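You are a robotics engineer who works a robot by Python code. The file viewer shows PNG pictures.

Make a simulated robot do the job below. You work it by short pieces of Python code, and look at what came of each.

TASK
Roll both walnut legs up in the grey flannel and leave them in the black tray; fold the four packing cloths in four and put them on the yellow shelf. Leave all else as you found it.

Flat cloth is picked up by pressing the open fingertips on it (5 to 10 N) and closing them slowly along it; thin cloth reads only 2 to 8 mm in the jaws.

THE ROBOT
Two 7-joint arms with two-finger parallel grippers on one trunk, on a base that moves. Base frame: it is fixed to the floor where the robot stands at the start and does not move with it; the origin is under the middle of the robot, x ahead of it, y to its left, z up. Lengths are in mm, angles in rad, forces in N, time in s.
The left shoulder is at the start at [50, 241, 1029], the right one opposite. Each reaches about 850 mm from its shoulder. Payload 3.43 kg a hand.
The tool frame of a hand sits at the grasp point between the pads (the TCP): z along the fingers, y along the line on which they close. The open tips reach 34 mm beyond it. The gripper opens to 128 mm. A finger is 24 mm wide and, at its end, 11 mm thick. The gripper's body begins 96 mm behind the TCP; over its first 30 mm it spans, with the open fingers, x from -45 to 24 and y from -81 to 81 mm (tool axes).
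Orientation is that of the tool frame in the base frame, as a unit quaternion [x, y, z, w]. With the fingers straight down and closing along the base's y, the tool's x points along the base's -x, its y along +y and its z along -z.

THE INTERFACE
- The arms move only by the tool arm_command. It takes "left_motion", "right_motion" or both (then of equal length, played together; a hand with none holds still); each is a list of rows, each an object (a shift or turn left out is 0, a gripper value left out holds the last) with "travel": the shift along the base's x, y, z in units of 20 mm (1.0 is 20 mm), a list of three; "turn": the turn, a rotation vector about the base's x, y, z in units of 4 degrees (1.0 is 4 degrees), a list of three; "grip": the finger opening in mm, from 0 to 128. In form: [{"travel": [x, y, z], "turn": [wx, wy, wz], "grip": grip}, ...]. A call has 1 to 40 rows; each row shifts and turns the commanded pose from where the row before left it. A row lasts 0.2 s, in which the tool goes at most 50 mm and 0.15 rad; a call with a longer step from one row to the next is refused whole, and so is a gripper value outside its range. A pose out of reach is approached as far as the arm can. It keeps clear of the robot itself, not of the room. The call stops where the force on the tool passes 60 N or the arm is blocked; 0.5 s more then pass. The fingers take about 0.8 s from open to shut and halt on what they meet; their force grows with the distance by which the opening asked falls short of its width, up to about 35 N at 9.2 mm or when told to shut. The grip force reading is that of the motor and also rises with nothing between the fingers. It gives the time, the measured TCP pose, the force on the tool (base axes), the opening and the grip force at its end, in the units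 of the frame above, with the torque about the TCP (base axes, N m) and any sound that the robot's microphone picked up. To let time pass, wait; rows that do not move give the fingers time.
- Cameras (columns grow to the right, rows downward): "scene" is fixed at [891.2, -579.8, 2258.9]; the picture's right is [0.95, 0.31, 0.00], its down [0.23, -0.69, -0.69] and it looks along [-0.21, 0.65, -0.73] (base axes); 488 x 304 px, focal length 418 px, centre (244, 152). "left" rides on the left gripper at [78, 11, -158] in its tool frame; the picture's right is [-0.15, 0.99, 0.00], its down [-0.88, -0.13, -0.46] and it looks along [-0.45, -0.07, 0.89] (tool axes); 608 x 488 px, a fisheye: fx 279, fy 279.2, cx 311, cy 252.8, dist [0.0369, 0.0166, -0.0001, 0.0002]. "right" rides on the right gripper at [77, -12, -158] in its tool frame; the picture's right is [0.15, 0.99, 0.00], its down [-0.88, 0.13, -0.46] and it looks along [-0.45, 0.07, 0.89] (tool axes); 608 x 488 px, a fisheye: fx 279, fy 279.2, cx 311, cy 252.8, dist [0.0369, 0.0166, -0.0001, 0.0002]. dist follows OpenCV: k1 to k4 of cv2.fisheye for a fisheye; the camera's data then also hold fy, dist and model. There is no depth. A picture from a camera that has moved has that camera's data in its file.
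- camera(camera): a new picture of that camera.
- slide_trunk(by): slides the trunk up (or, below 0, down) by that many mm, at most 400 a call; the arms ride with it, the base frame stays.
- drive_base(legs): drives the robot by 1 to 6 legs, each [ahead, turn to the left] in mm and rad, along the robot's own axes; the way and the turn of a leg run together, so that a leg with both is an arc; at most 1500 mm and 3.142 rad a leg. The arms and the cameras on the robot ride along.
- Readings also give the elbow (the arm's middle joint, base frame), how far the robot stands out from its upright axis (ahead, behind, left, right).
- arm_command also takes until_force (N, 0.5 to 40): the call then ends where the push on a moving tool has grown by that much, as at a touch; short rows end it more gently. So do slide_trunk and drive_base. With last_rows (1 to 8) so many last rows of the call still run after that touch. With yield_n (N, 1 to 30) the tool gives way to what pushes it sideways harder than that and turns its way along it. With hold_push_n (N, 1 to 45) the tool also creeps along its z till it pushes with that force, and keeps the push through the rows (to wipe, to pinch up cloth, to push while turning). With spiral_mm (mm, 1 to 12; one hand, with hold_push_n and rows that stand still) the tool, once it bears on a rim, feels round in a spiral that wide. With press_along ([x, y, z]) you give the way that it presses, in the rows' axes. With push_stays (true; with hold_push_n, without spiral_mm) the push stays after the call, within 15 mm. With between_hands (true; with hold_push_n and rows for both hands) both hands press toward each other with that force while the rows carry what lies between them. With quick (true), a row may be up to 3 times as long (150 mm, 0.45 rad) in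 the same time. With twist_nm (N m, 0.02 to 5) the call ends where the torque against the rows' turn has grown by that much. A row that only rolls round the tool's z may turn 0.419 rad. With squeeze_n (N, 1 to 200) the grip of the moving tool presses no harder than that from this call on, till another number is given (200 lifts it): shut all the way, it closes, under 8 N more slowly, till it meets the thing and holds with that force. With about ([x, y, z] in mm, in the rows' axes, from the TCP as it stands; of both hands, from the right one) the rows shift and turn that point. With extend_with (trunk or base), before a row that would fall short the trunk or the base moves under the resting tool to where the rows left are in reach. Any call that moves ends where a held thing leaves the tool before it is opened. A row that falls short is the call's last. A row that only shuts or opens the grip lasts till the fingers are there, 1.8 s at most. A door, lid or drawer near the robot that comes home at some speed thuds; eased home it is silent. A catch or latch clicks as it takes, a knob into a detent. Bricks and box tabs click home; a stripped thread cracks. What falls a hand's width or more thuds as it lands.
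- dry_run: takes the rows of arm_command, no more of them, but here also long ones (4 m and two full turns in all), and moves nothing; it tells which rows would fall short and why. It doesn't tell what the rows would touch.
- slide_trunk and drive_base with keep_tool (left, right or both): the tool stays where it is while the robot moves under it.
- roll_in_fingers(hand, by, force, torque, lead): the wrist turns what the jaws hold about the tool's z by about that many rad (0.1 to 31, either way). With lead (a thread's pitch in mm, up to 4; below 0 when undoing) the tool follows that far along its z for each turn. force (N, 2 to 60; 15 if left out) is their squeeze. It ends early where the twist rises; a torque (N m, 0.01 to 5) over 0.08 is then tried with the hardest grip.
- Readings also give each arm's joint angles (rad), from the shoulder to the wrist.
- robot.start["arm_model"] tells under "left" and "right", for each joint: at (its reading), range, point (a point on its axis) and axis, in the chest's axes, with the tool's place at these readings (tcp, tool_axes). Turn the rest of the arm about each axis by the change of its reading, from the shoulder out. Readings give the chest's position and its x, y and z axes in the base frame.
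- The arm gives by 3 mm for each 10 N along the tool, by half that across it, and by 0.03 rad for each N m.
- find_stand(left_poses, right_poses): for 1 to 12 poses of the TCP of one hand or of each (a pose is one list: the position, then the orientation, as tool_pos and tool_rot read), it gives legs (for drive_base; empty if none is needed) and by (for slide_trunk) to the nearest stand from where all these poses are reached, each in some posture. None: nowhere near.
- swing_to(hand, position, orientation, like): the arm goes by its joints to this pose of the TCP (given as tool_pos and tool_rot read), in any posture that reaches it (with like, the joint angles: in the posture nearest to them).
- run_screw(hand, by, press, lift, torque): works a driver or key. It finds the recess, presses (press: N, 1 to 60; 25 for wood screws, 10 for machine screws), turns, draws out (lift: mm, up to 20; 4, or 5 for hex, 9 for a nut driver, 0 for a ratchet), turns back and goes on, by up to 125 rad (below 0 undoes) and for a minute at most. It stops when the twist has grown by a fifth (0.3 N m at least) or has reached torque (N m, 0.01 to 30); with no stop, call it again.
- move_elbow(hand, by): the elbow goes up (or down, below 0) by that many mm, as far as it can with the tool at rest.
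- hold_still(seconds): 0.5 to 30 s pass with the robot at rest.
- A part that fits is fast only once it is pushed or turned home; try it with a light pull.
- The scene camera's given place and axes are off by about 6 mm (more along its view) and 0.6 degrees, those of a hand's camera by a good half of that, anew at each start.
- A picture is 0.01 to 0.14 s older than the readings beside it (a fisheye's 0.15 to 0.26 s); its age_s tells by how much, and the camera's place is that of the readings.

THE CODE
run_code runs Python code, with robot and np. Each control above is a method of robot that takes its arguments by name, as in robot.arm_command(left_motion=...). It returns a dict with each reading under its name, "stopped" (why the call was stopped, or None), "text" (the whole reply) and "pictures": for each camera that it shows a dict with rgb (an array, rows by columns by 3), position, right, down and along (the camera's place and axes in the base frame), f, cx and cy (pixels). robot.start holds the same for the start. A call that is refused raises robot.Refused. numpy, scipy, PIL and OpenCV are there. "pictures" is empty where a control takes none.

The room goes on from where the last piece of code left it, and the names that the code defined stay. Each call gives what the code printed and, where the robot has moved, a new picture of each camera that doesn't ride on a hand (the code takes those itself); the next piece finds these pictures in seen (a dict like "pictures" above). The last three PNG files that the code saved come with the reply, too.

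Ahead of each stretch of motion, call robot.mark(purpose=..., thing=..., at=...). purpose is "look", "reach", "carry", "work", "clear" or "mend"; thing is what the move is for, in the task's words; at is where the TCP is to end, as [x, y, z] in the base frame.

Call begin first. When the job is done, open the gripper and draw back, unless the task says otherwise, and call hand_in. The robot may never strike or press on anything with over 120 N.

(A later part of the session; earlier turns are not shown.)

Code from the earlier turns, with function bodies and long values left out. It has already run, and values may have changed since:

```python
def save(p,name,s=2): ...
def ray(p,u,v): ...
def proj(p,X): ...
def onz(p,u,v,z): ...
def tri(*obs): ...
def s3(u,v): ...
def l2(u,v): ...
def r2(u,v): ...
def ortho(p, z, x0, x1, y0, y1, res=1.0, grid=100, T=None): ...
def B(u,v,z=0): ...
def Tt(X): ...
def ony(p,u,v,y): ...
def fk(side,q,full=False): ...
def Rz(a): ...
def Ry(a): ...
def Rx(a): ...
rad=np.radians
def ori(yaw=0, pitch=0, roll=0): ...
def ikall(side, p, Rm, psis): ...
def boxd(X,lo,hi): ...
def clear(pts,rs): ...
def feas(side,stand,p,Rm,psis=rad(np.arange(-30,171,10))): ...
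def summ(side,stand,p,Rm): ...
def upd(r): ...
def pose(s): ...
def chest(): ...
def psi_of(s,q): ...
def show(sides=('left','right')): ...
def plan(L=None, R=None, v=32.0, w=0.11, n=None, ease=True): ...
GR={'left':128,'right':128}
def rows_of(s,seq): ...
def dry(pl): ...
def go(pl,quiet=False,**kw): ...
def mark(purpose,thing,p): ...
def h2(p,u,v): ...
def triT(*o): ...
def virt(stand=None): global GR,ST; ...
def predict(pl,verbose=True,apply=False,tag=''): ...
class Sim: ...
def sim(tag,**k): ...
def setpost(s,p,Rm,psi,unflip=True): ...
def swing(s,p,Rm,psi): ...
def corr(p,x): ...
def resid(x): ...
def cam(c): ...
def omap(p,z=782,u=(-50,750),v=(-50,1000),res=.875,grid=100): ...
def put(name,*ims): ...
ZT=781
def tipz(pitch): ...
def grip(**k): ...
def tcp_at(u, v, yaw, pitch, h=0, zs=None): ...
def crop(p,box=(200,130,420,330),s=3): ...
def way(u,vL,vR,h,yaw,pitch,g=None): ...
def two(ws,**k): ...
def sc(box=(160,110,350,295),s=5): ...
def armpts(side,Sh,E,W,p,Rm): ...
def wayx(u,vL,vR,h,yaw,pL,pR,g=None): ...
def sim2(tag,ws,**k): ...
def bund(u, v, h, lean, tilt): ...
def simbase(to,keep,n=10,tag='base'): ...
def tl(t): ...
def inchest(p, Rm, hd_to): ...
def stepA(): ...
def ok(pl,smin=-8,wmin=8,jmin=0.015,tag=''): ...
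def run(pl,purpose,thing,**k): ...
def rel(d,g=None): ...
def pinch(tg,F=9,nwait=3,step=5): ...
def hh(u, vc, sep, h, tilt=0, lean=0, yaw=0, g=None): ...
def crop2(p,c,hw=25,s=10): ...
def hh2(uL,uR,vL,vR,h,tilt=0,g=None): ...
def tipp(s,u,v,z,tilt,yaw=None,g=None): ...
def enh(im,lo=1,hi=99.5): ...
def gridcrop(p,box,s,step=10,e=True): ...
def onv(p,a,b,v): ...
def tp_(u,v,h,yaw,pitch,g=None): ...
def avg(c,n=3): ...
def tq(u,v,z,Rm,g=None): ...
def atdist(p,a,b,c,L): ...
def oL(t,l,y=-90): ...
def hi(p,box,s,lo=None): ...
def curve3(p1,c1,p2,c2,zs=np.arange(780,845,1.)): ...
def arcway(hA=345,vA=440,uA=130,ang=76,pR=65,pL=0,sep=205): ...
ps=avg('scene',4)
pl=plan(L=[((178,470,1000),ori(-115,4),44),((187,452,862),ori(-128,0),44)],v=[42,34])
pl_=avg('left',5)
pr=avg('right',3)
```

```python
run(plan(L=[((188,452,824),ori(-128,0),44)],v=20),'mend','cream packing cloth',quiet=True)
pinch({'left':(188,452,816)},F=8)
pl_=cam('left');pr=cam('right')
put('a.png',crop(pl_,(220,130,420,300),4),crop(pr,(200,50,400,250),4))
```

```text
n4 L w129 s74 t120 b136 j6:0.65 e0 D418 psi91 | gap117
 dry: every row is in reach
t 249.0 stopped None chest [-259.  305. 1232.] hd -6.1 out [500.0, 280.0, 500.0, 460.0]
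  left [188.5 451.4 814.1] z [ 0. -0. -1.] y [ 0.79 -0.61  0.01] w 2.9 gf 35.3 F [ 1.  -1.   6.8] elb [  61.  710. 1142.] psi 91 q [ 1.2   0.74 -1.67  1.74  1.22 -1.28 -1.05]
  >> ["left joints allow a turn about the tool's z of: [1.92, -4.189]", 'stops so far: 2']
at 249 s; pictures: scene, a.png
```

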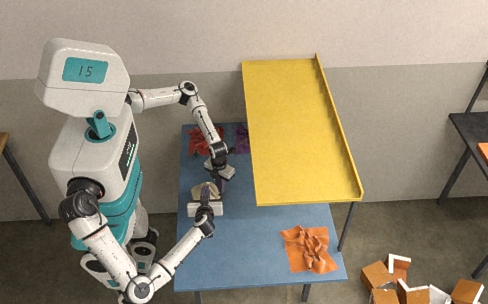

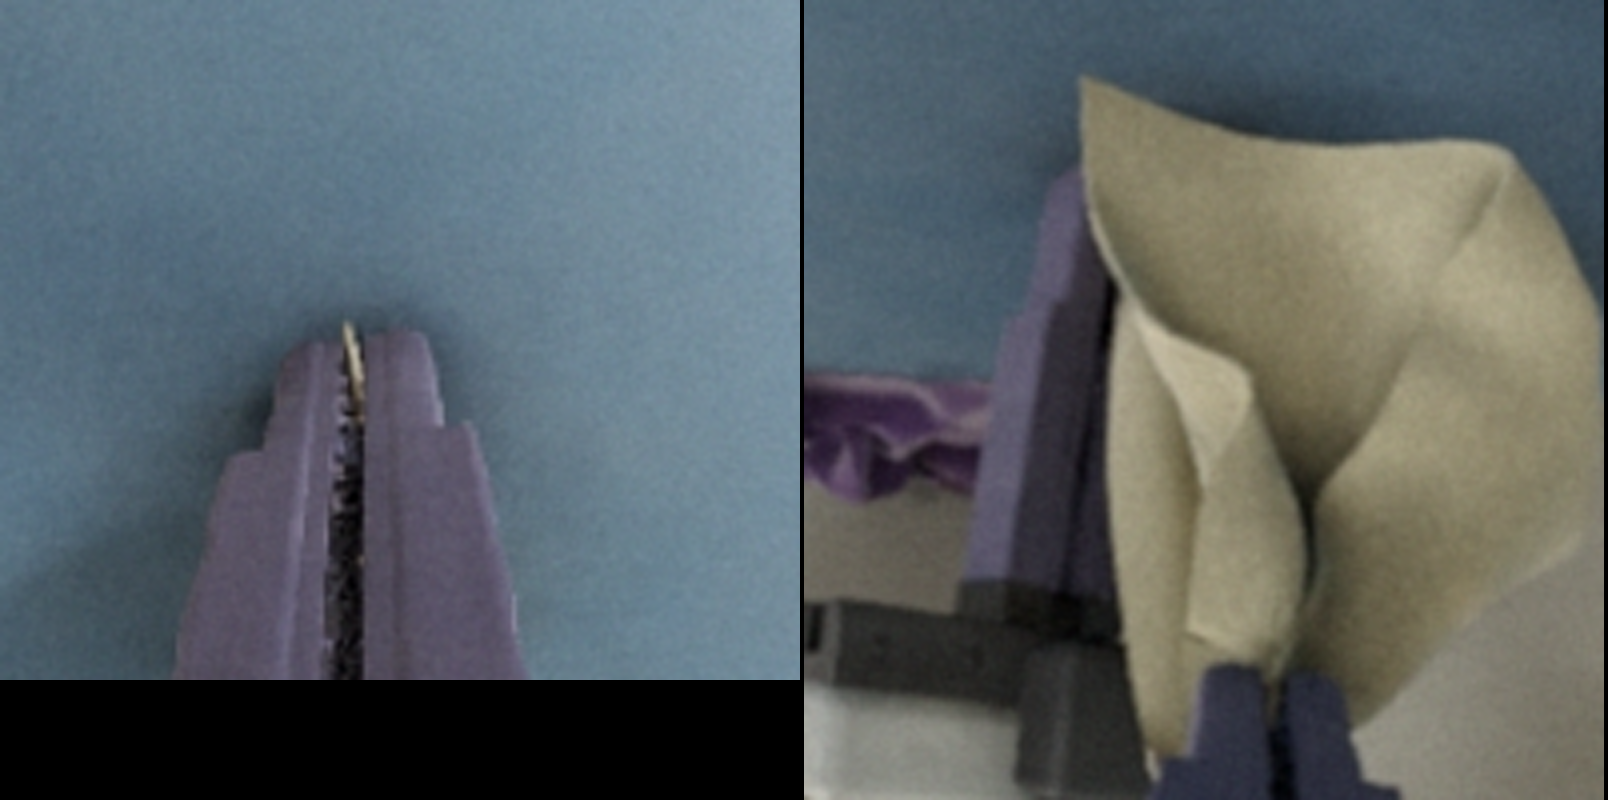

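```python
pL,RL=pose('left');pR,RR=pose('right');back=-RR[:,2]
L=[(pL+[0,0,10],RL,0),tp_(175,478,95,-118,0,0),tp_(152,468,225,-102,8,0),tp_(135,425,318,-90,12,0),tp_(135,422,332,-90,12,0),tp_(135,420,352,-90,12,0)]
R=[(pR,RR,0),(pR,RR,0),(pR,RR,0),(pR,RR,0),(pR+back*4,RR,50),(pR+[0,-85,0],RR,50)]
pl=plan(L=L,R=R,v=[7,36,40,36,5,26])
run(pl,'mend','cream packing cloth')
upd(robot.hold_still(seconds=1.0))
pr=avg('right',4);ps=avg('scene',4);pl_=avg('left',3)
put('a.png',gridcrop(ps,(175,125,245,225),10))
put('b.png',crop(pr,(130,20,500,340),3))
put('c.png',crop(pl_,(180,100,450,340),3))
```

```text
n18 L w76 s61 t111 b131 j6:0.26 e0 D422 psi80 | R w652 s153 t113 b110 j4:0.74 e0 D420 psi64 | gap125
 dry: every row is in reach
t 253.1 stopped None chest [-258.  306. 1232.] hd -6.1 out [470.0, 280.0, 530.0, 510.0]
  left [ 134.3  427.7 1162.5] z [-0.   -0.21 -0.98] y [ 1. -0. -0.] w 2.9 gf 35.2 F [ 2.  -0.8 -0.7] elb [  49.  742. 1278.] psi 80 q [ 1.76  0.87 -1.23  2.    1.95 -1.74 -0.23]
  right [130.6 243.4 941.8] z [ 0.01  0.93 -0.37] y [-1.    0.01 -0.  ] w 50.4 gf 0.2 F [ 2.4  0.  -1.7] elb [-115. -151. 1038.] psi 63 q [ 0.58  0.74 -0.91  1.77  1.98 -0.95 -1.27]
  >> ["left joints allow a turn about the tool's z of: [2.793, -3.316]", "right joints allow a turn about the tool's z of: [4.712, -1.745]", 'stops so far: 2']
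at 254 s; pictures: scene, a.png, b.png, c.png
```

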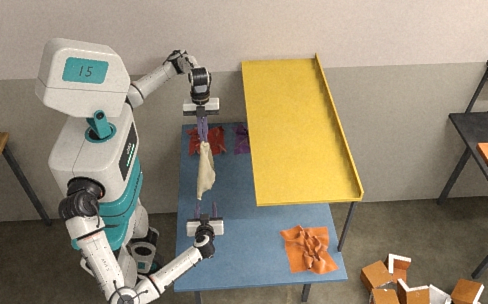

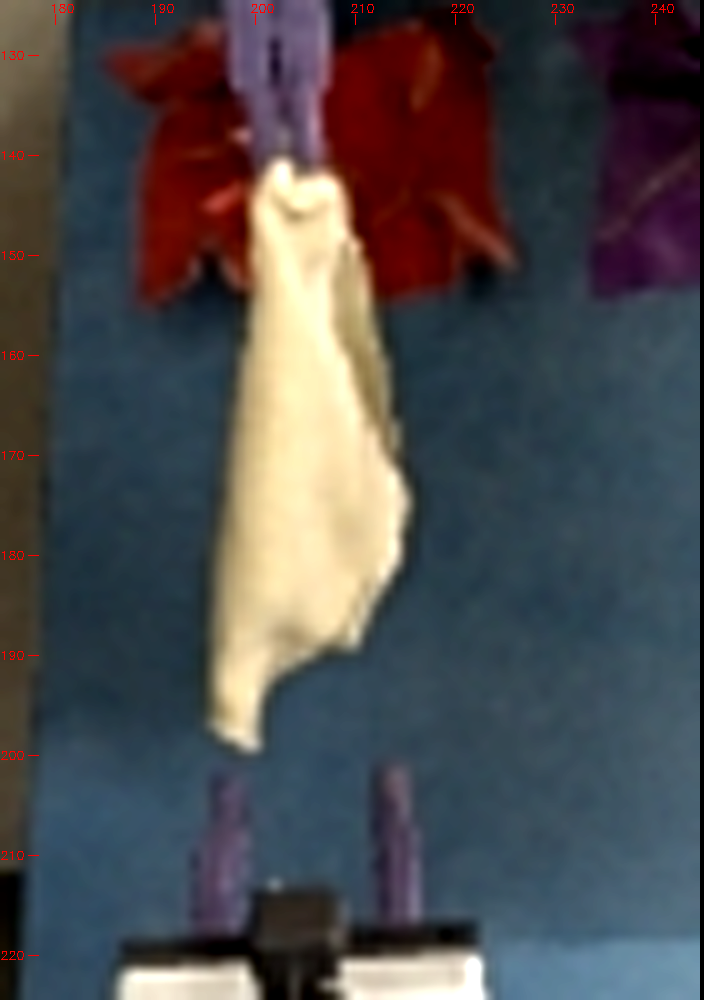

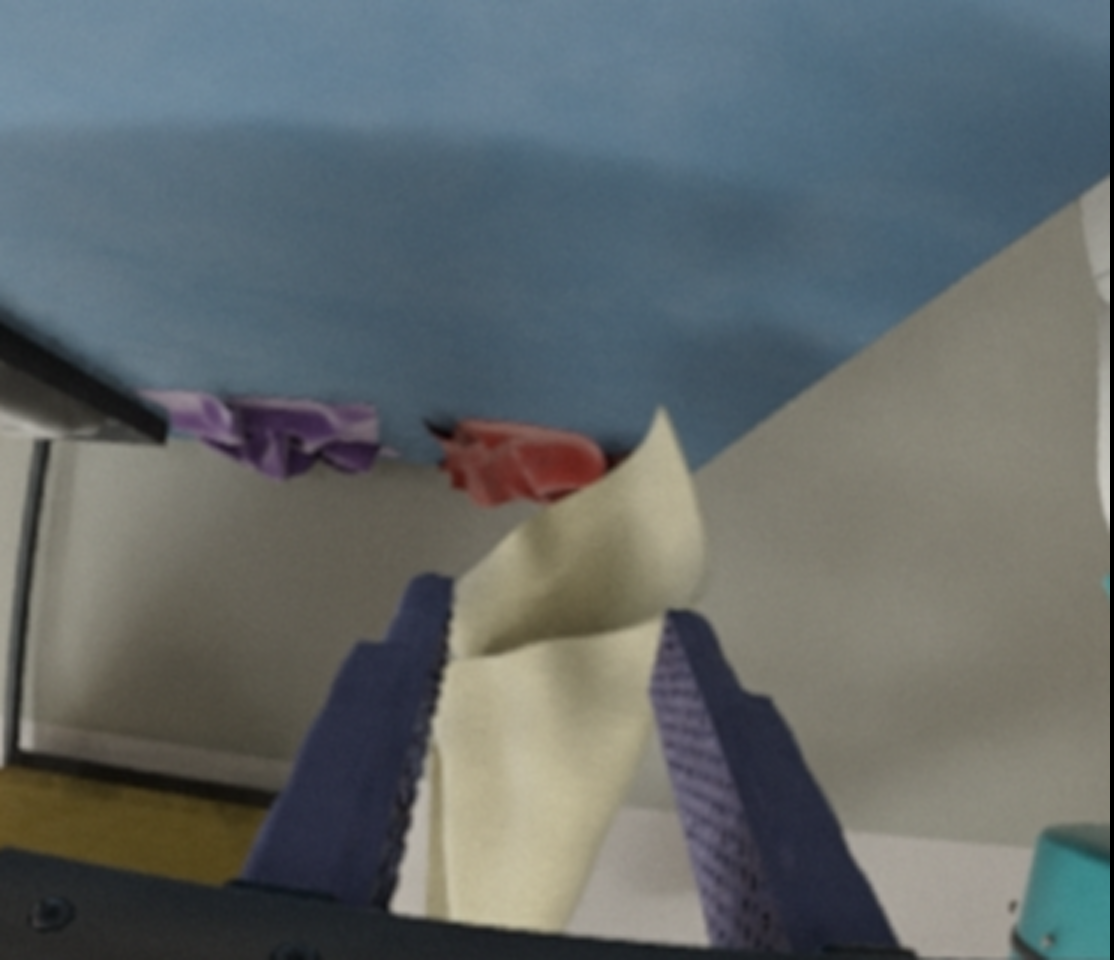

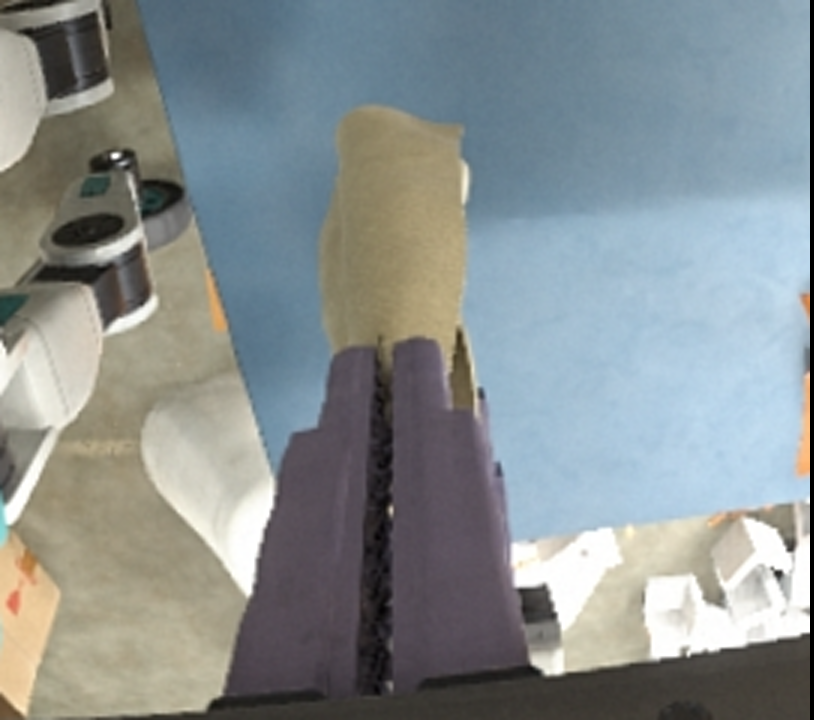

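```python
pR,RR=pose('right')
pl=plan(L=[tp_(135,425,340,-172,0,0)],R=[(pR+[4,25,-4],RR,50)],w=.12)
run(pl,'mend','cream packing cloth')
upd(robot.hold_still(seconds=1.0))
pr=avg('right',4);ps=avg('scene',4);pl_=avg('left',3)
put('a.png',gridcrop(ps,(175,125,245,225),10))
put('b.png',gridcrop(pr,(230,110,410,340),4))
put('c.png',gridcrop(pl_,(230,100,410,300),4))
```

```text
n14 L w105 s126 t420 b131 j6:0.04 e0 D377 psi79 | R w711 s153 t111 b125 j4:0.74 e0 D421 psi61 | gap274
 dry: every row is in reach
t 258.9 stopped None chest [-258.  306. 1232.] hd -6.1 out [480.0, 280.0, 500.0, 500.0]
  left [ 134.9  424.9 1155. ] z [-0. -0. -1.] y [ 0.14 -0.99  0.  ] w 2.9 gf 35.4 F [ 1.9 -0.4 -0.5] elb [  66.  708. 1315.] psi 90 q [ 1.91  0.73 -1.44  1.96  1.95 -1.8  -1.61]
  right [133.9 269.  937.8] z [ 0.01  0.93 -0.37] y [-1.    0.01 -0.  ] w 50.4 gf 0.1 F [ 2.  -2.1 -2.2] elb [-102. -139. 1034.] psi 62 q [ 0.61  0.69 -0.97  1.75  1.94 -0.9  -1.23]
  >> ["left joints allow a turn about the tool's z of: [1.396, -5.061]", "right joints allow a turn about the tool's z of: [4.712, -1.745]", 'stops so far: 2']
at 260 s; pictures: scene, a.png, b.png, c.png
```

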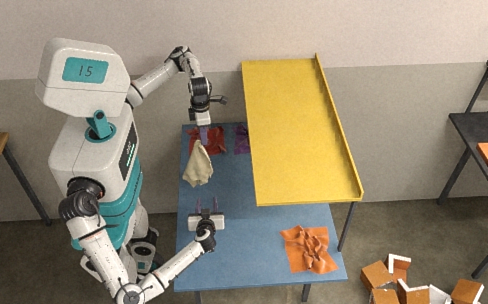

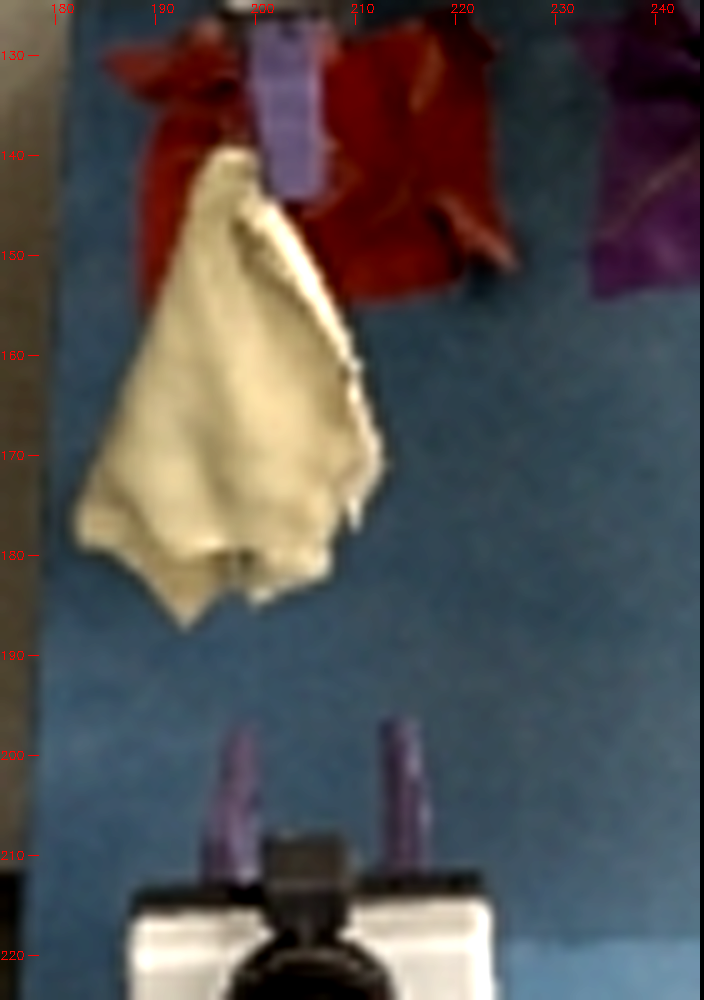

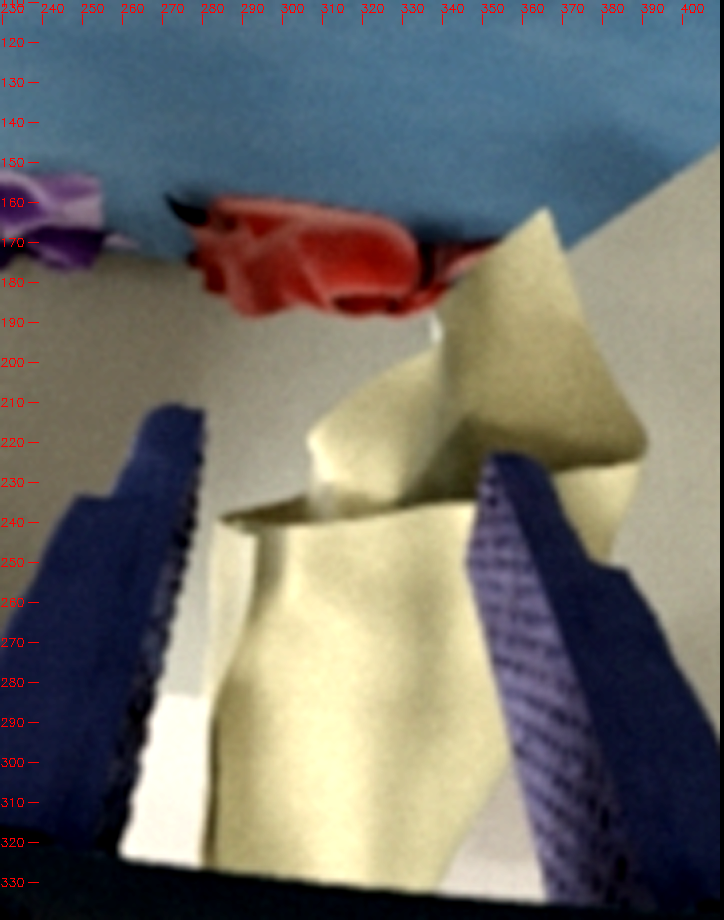

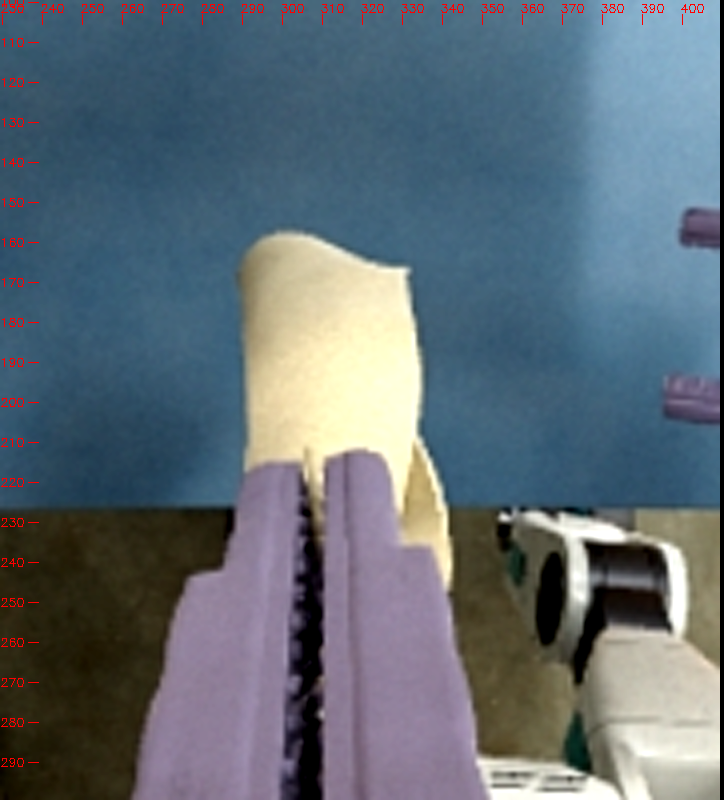

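```python
pr=avg('right',10);ps=avg('scene',8);pl_=avg('left',8)
put('a.png',hi(pr,(270,205,345,330),8),hi(pl_,(285,150,350,260),8))
put('b.png',gridcrop(ps,(178,135,220,192),18,5))
for a in[(293,242),(285,239),(306.5,219)]:
    print(a,triT((pr,*a),(pl_,332,166.5)),triT((pr,*a),(ps,209.5,177.3)),triT((pr,*a),(ps,207,182)),triT((pr,*a),(ps,199.5,185)))
print('C',triT((pr,365.5,161),(ps,192.7,187)))
```

```text
(293, 242) (array([150.3, 399.2, 941.7]), [0.0, 0.0]) (array([149. , 400.3, 941.9]), [1.2, 1.2]) (array([143.5, 376.6, 940.9]), [6.5, 6.5]) (array([128.4, 361.6, 941.4]), [21.7, 21.7])
(285, 239) (array([154.8, 399. , 940.4]), [4.7, 4.7]) (array([153.6, 401.2, 940.2]), [5.9, 5.9]) (array([147.9, 377.1, 939.4]), [10.8, 10.8]) (array([132.4, 360.9, 940.4]), [25.8, 25.8])
(306.5, 219) (array([142.2, 397.1, 914.1]), [3.4, 3.4]) (array([142.2, 424.1, 913.7]), [4.1, 4.1]) (array([137.3, 398.6, 914.6]), [1.6, 1.6]) (array([122. , 383.4, 916. ]), [17.3, 17.3])
C (array([ 69.1, 449.6, 824.8]), [1.5, 1.5])
at 260 s; pictures: a.png, b.png
```

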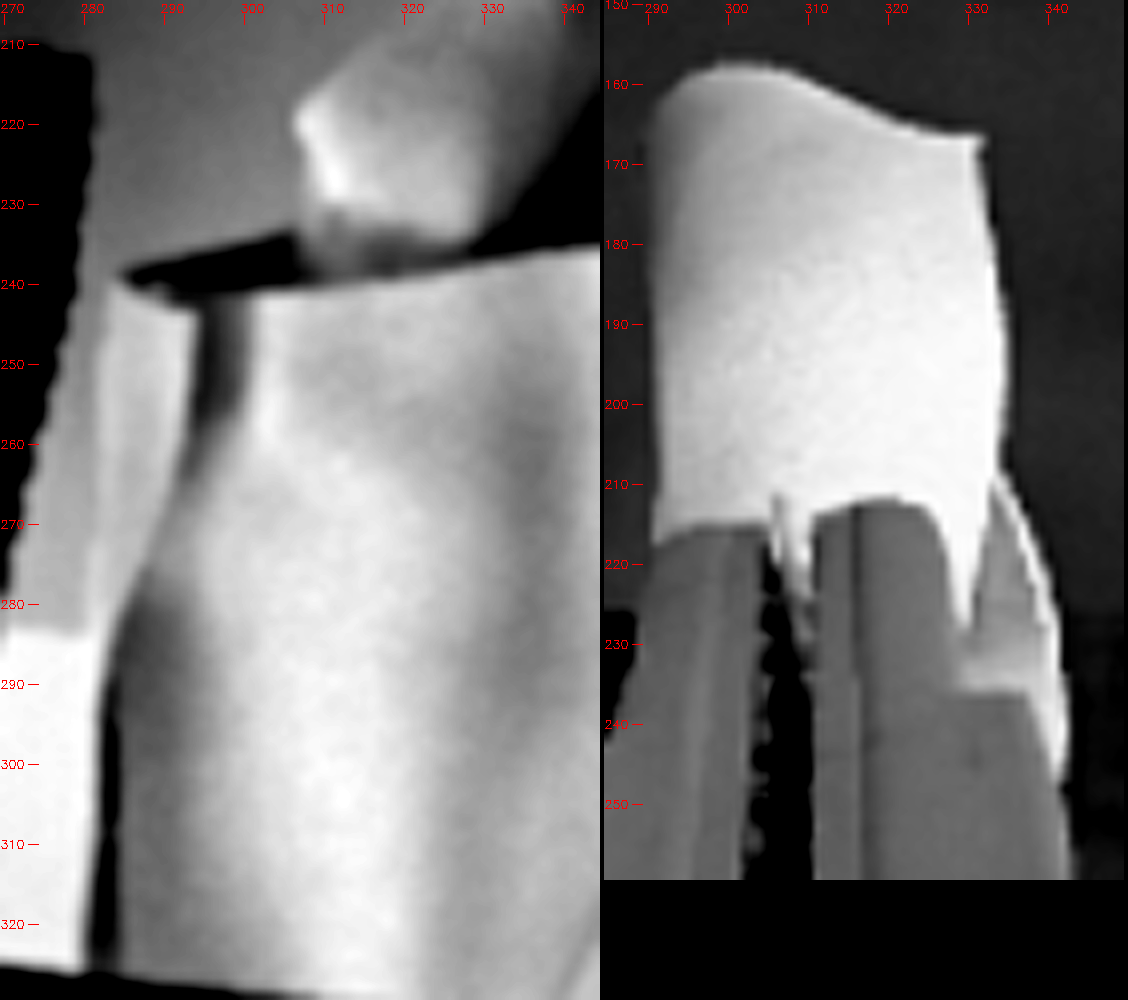

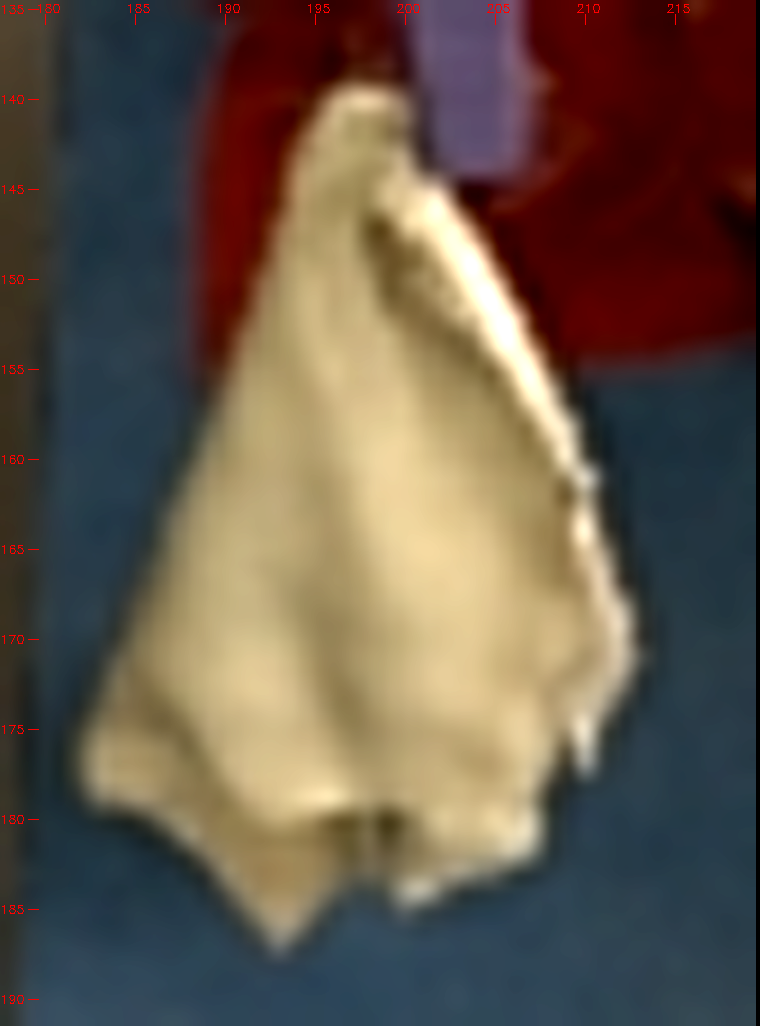

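```python
RF=ori(90,82)
pl=plan(R=[tq(152,386,952,RF,28)],v=26)
run(pl,'mend','cream packing cloth')
pr=avg('right',8);ps=avg('scene',4);pl_=avg('left',6)
put('a.png',gridcrop(pr,(250,150,400,330),5),gridcrop(pl_,(285,140,380,260),8))
put('b.png',gridcrop(ps,(178,135,225,200),15,5))
```

```text
n5 R w637 s148 t87 b91 j4:0.78 e0 D460 psi49 | gap243
 dry: every row is in reach
t 261.5 stopped None chest [-258.  306. 1232.] hd -6.1 out [480.0, 280.0, 500.0, 420.0]
  right [152.3 352.2 957.4] z [-0.01  0.99 -0.14] y [-1.   -0.01 -0.  ] w 28.4 gf 0.2 F [ 2.6 -3.2 -1.4] elb [-83. -66. 992.] psi 48 q [ 0.56  0.42 -0.92  1.57  2.03 -0.89 -1.4 ]
  >> ["right joints allow a turn about the tool's z of: [4.887, -1.571]", 'stops so far: 2']
at 261 s; pictures: scene, a.png, b.png
```

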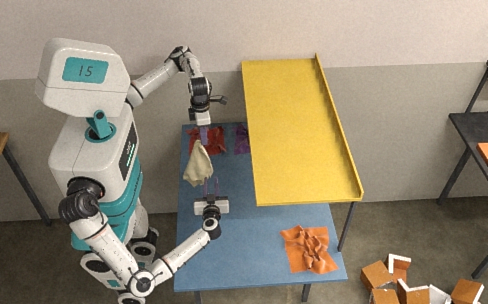

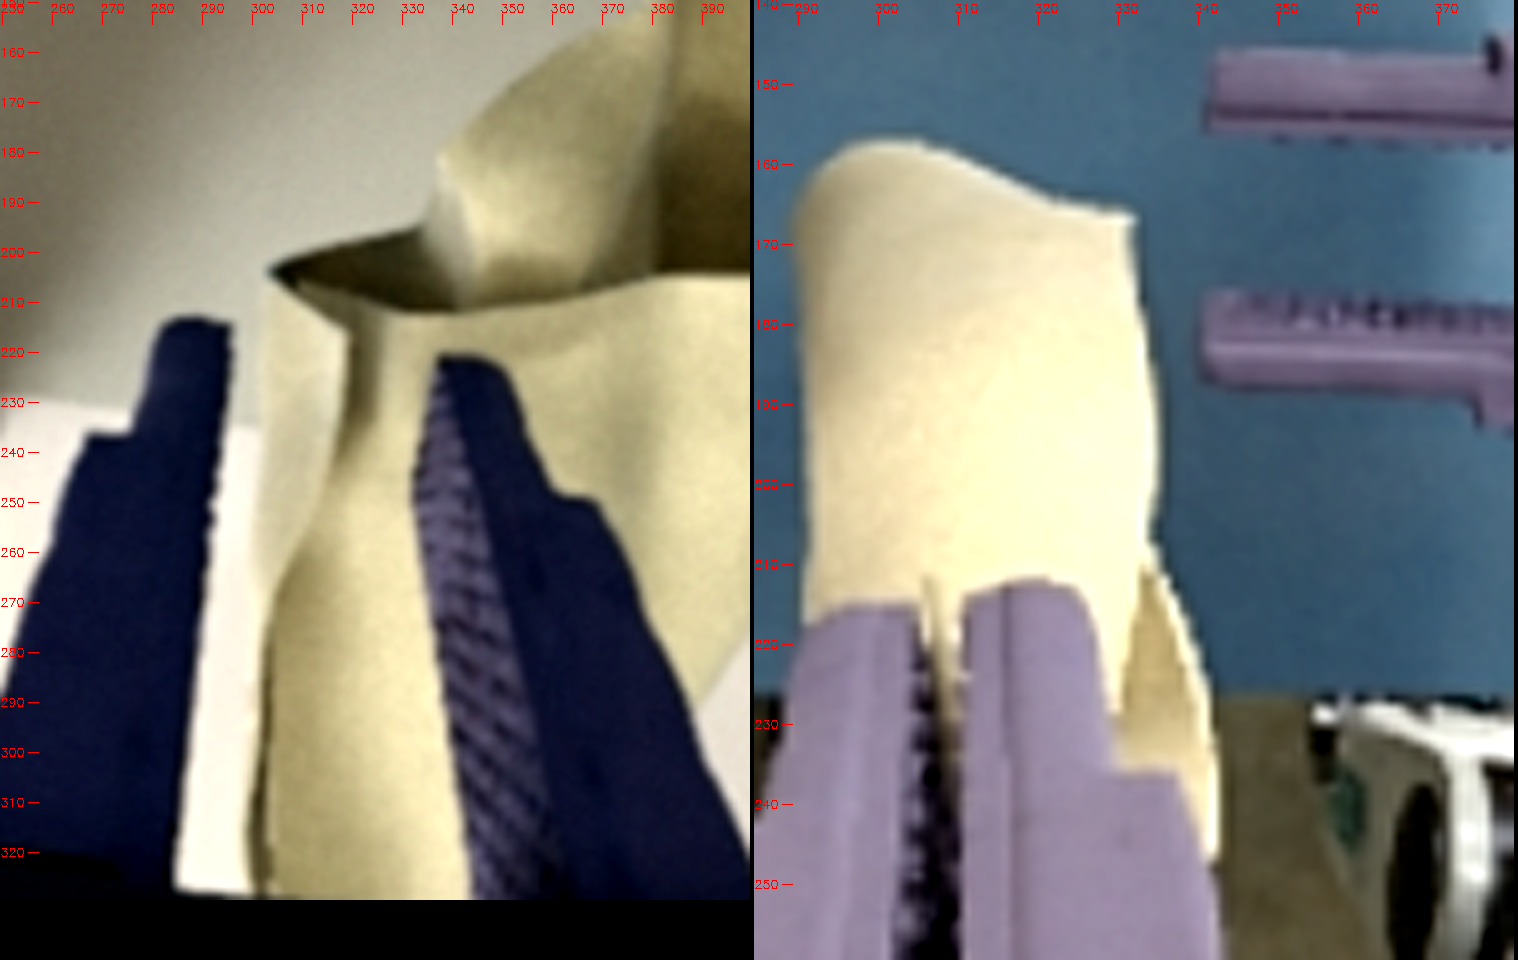

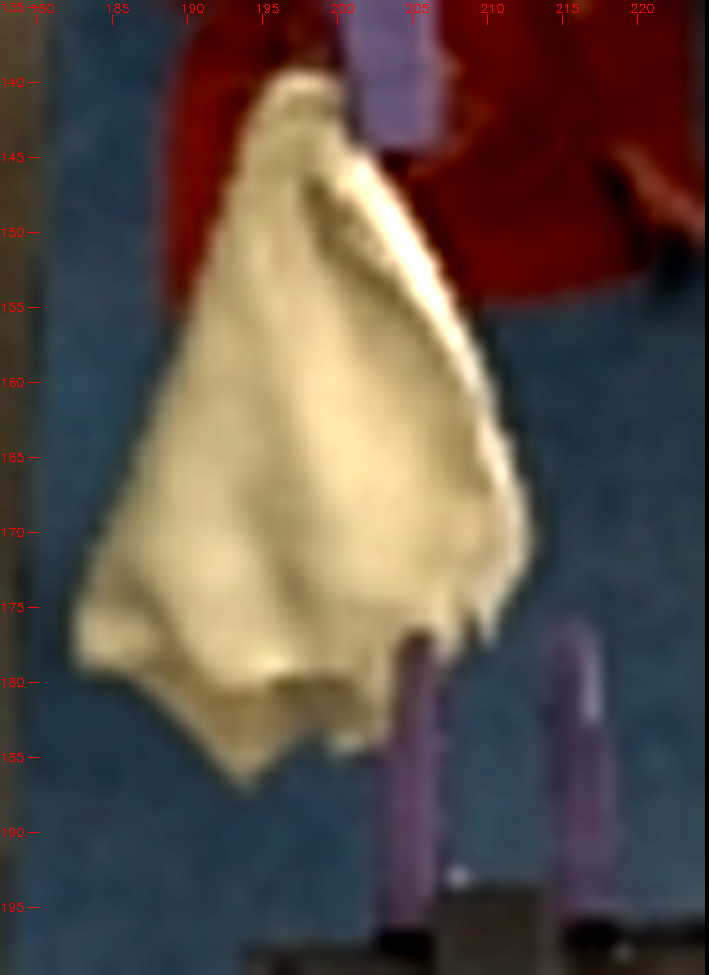

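```python
pl=plan(R=[tq(153,416,950,RF,26)],v=10)
run(pl,'mend','cream packing cloth')
pr=avg('right',5);pl_=avg('left',5)
put('a.png',gridcrop(pr,(250,150,400,330),5),gridcrop(pl_,(275,130,370,250),8))
```

```text
n5 R w607 s147 t85 b80 j2:0.75 e0 D466 psi45 | gap233
 dry: every row is in reach
t 262.8 stopped None chest [-258.  306. 1232.] hd -6.1 out [480.0, 280.0, 500.0, 400.0]
  right [152.9 382.9 954.9] z [ 0.    0.99 -0.14] y [-1.  0.  0.] w 25.6 gf 0.0 F [ 3.3 -2.4 -1.9] elb [-73. -49. 990.] psi 46 q [ 0.58  0.35 -0.97  1.54  2.   -0.83 -1.37]
  >> ["right joints allow a turn about the tool's z of: [4.887, -1.571]", 'stops so far: 2']
at 263 s; pictures: scene, a.png
```

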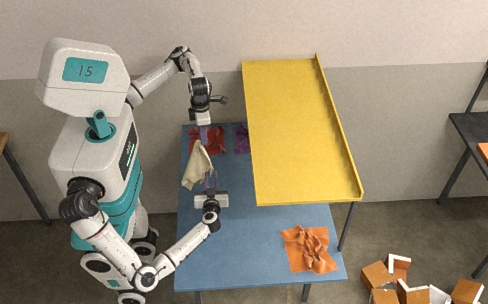

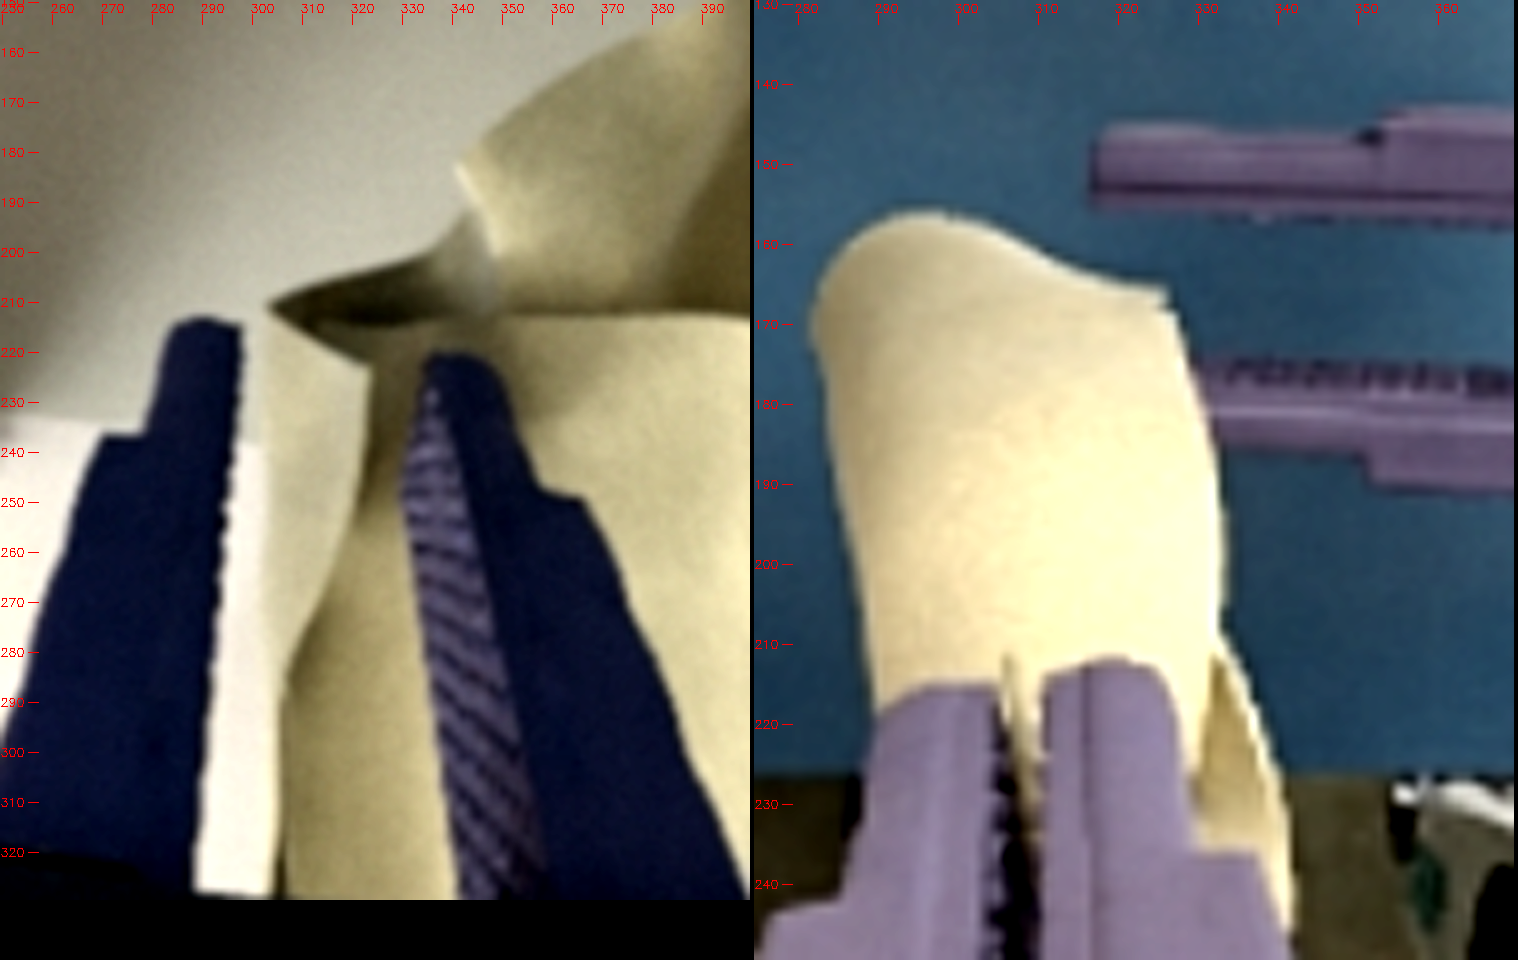

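```python
print(triT((pr,323.5,223),(pl_,326,166)))
p,Rm=pose('right')
pl={'right':[(p+[-2,3,0],Rm,20),(p+[-5,4,0],Rm,14),(p+[-9,4,0],Rm,0),(p+[-9,4,0],Rm,0)]}
mark('mend','cream packing cloth',p+[-9,4,0]);go(pl)
pr=avg('right',5);pl_=avg('left',5)
put('a.png',gridcrop(pr,(250,150,400,330),5),gridcrop(pl_,(275,130,370,250),8))
```

```text
(array([149.7, 406.9, 941.4]), [1.1, 1.1])
t 264.1 stopped None chest [-258.  306. 1232.] hd -6.1 out [480.0, 280.0, 500.0, 410.0]
  right [143.7 386.8 954.8] z [ 0.    0.99 -0.14] y [-1.  0.  0.] w 1.8 gf 35.3 F [ 3.  -1.7 -2. ] elb [-78. -51. 988.] psi 46 q [ 0.56  0.36 -0.98  1.58  1.98 -0.8  -1.35]
  >> ["right joints allow a turn about the tool's z of: [4.887, -1.745]", 'stops so far: 2']
at 264 s; pictures: scene, a.png
```

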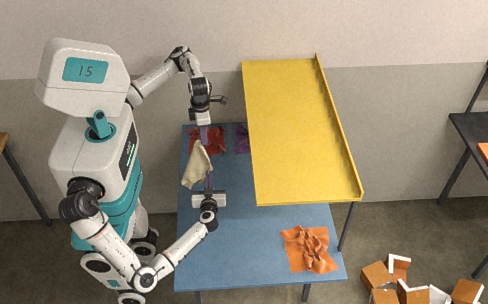

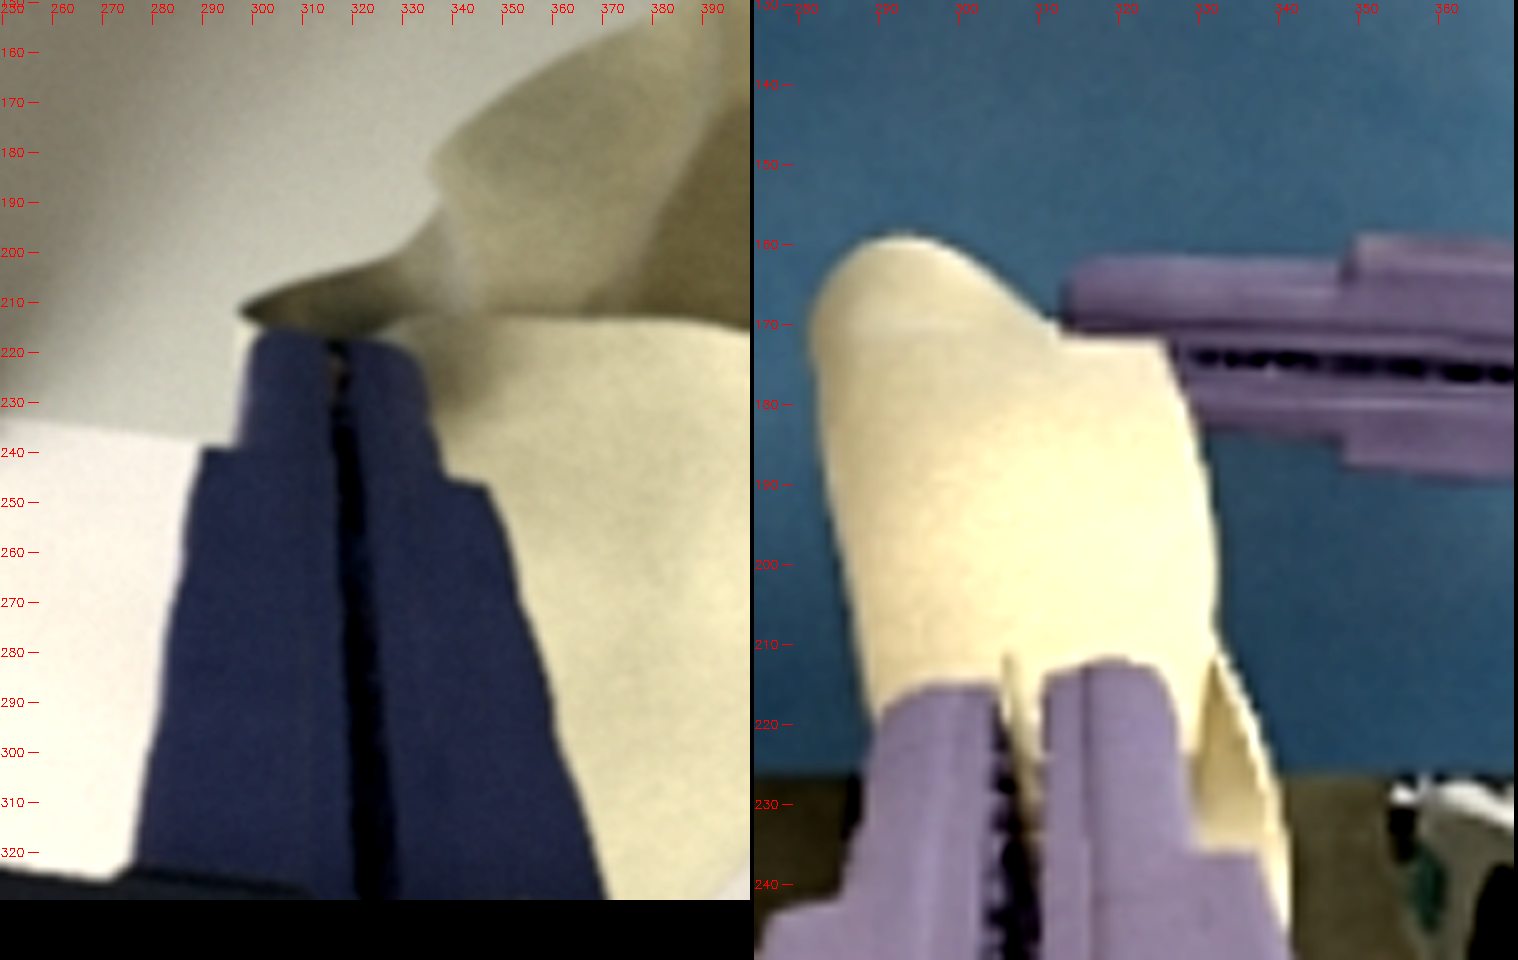

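```python
ws=[]
for f,sep in((.3,178),(.65,190),(1,200)):
    a=rad(88*(1-f));A=np.array([135-10*f,425+35*f,340-62*f]);E=A-sep*np.array([0,np.cos(a),np.sin(a)])+[9*(1-f),0,0]
    ws.append((tp_(*A,-172+82*min(1,f*1.3),12*f),tp_(*E,90,82*(1-f)+5*f)))
pl=two(ws,v=30)
run(pl,'mend','cream packing cloth')
upd(robot.hold_still(seconds=0.6))
pr=avg('right',4);ps=avg('scene',4);pl_=avg('left',4)
put('a.png',gridcrop(ps,(170,125,245,245),8))
put('b.png',crop(pl_,(200,100,420,330),3),crop(pr,(200,100,420,330),3))
```

```text
n17 L w59 s97 t388 b132 j6:0.21 e0 D374 psi90 | R w608 s85 t91 b86 j6:0.25 e0 D453 psi81 | gap151
 dry: every row is in reach
t 269.1 stopped None chest [-258.  306. 1232.] hd -6.1 out [460.0, 280.0, 560.0, 370.0]
  left [ 124.4  466.9 1092.3] z [-0.   -0.2  -0.98] y [ 1. -0. -0.] w 2.9 gf 34.8 F [-0.6 -0.1  0.4] elb [1.000e+00 7.860e+02 1.281e+03] psi 90 q [ 1.87  1.08 -1.58  2.16  1.9  -1.51 -0.36]
  right [ 125.3  257.1 1092.2] z [-0.01  0.09 -1.  ] y [-1.   -0.    0.01] w 1.8 gf 35.0 F [ 0.7  0.1 -0.9] elb [  59.  -44. 1243.] psi 80 q [ 1.59  0.3  -1.28  1.79  1.67 -1.76 -0.17]
  >> ["left joints allow a turn about the tool's z of: [2.618, -3.665]", "right joints allow a turn about the tool's z of: [3.142, -2.793]", 'stops so far: 2']
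at 270 s; pictures: scene, a.png, b.png
```

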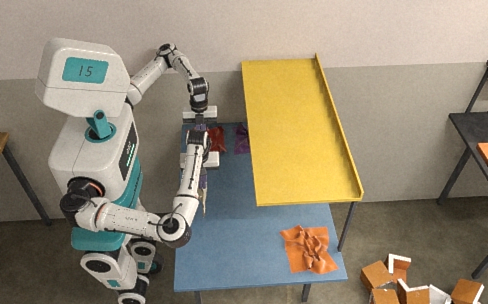

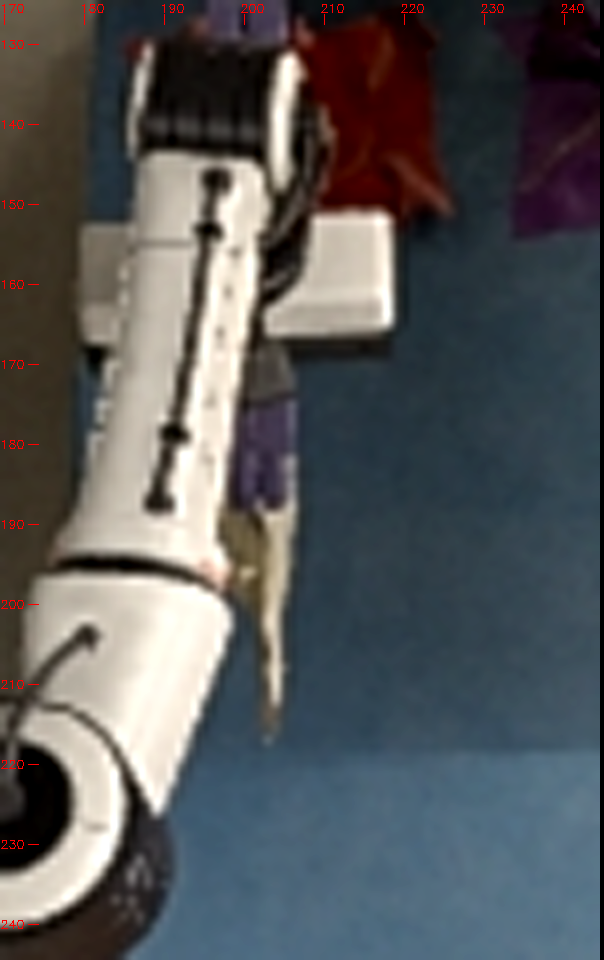

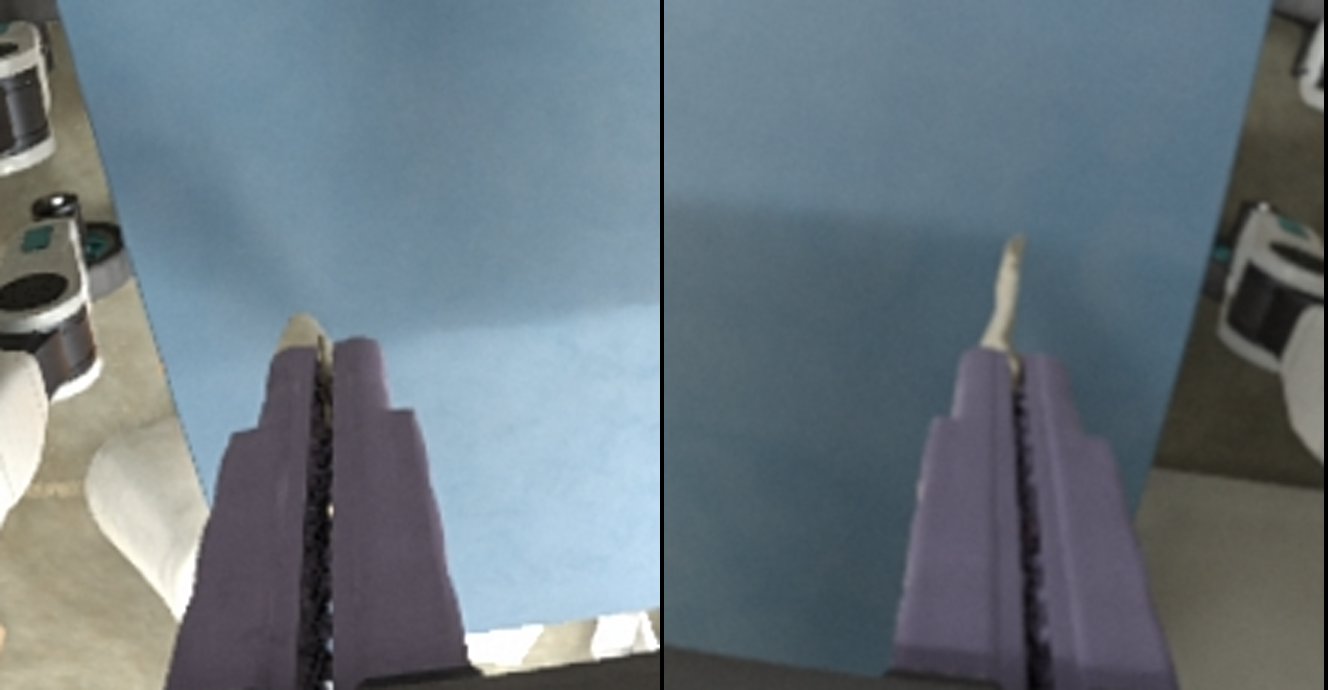

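```python
def hl(u,vc,sep,h,tilt=0,lL=0,lR=0,yaw=0,g=None):
    out=[]
    for sg,l in((1,lL),(-1,lR)):
        Rm=Rz(rad(yaw))@Ry(-rad(tilt))@ori(-90*sg,l);tip=np.array([u,vc,ZT+h])+Rz(rad(yaw))@np.array([0,sg*sep/2,0])
        out.append((tip-34*Rm[:,2],Rm,g))
    return tuple(out)
for l,t in((-20,0),(-25,-10),(-30,-10)):
    predict(two([hl(75,360,206,268,t,l,15)]),tag=str((l,t)))
```

```text
(-20, 0) n7 L w66 s101 t367 b67 j6:0.21 e0 D320 psi104 | R w624 s100 t374 b85 j6:0.26 e0 D406 psi76 | gap79
 (-25, -10) n8 L w67 s98 t350 b91 j6:0.13 e0 D361 psi105 | R w623 s98 t364 b92 j6:0.25 e0 D410 psi74 | gap55
 (-30, -10) n9 L w67 s98 t343 b90 j6:0.09 e0 D369 psi107 | R w623 s98 t364 b92 j6:0.25 e0 D410 psi74 | gap32
at 270 s; pictures: none, as the robot has not moved
```

```python
run(two([hl(75,360,206,268,-8,-25,15)]),'work','cream packing cloth')
pr=avg('right',4);ps=avg('scene',4);pl_=avg('left',4)
put('a.png',gridcrop(ps,(160,125,235,245),8))
put('b.png',crop(pl_,(200,100,420,330),3),crop(pr,(200,100,420,330),3))
```

```text
n8 L w67 s99 t352 b86 j6:0.14 e0 D354 psi105 | R w623 s98 t366 b92 j6:0.25 e0 D409 psi75 | gap55
 dry: every row is in reach
t 271.6 stopped None chest [-258.  306. 1232.] hd -6.1 out [430.0, 280.0, 430.0, 420.0]
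  left [  79.2  448.  1079.9] z [-0.12  0.42 -0.9 ] y [ 0.99 -0.   -0.14] w 2.9 gf 35.3 F [ 1.9 -2.   0.2] elb [  83.  641. 1356.] psi 112 q [ 2.05  0.49 -1.88  2.04  2.04 -1.77 -0.06]
  right [  79.5  248.4 1081.9] z [-0.13  0.26 -0.96] y [-0.99  0.    0.13] w 1.8 gf 35.2 F [2.5 1.4 0.3] elb [  39.  -88. 1213.] psi 76 q [ 1.48  0.46 -1.22  1.96  1.79 -1.66 -0.13]
  >> ["left joints allow a turn about the tool's z of: [2.967, -3.491]", "right joints allow a turn about the tool's z of: [3.84, -2.793]", 'stops so far: 2']
at 272 s; pictures: scene, a.png, b.png
```

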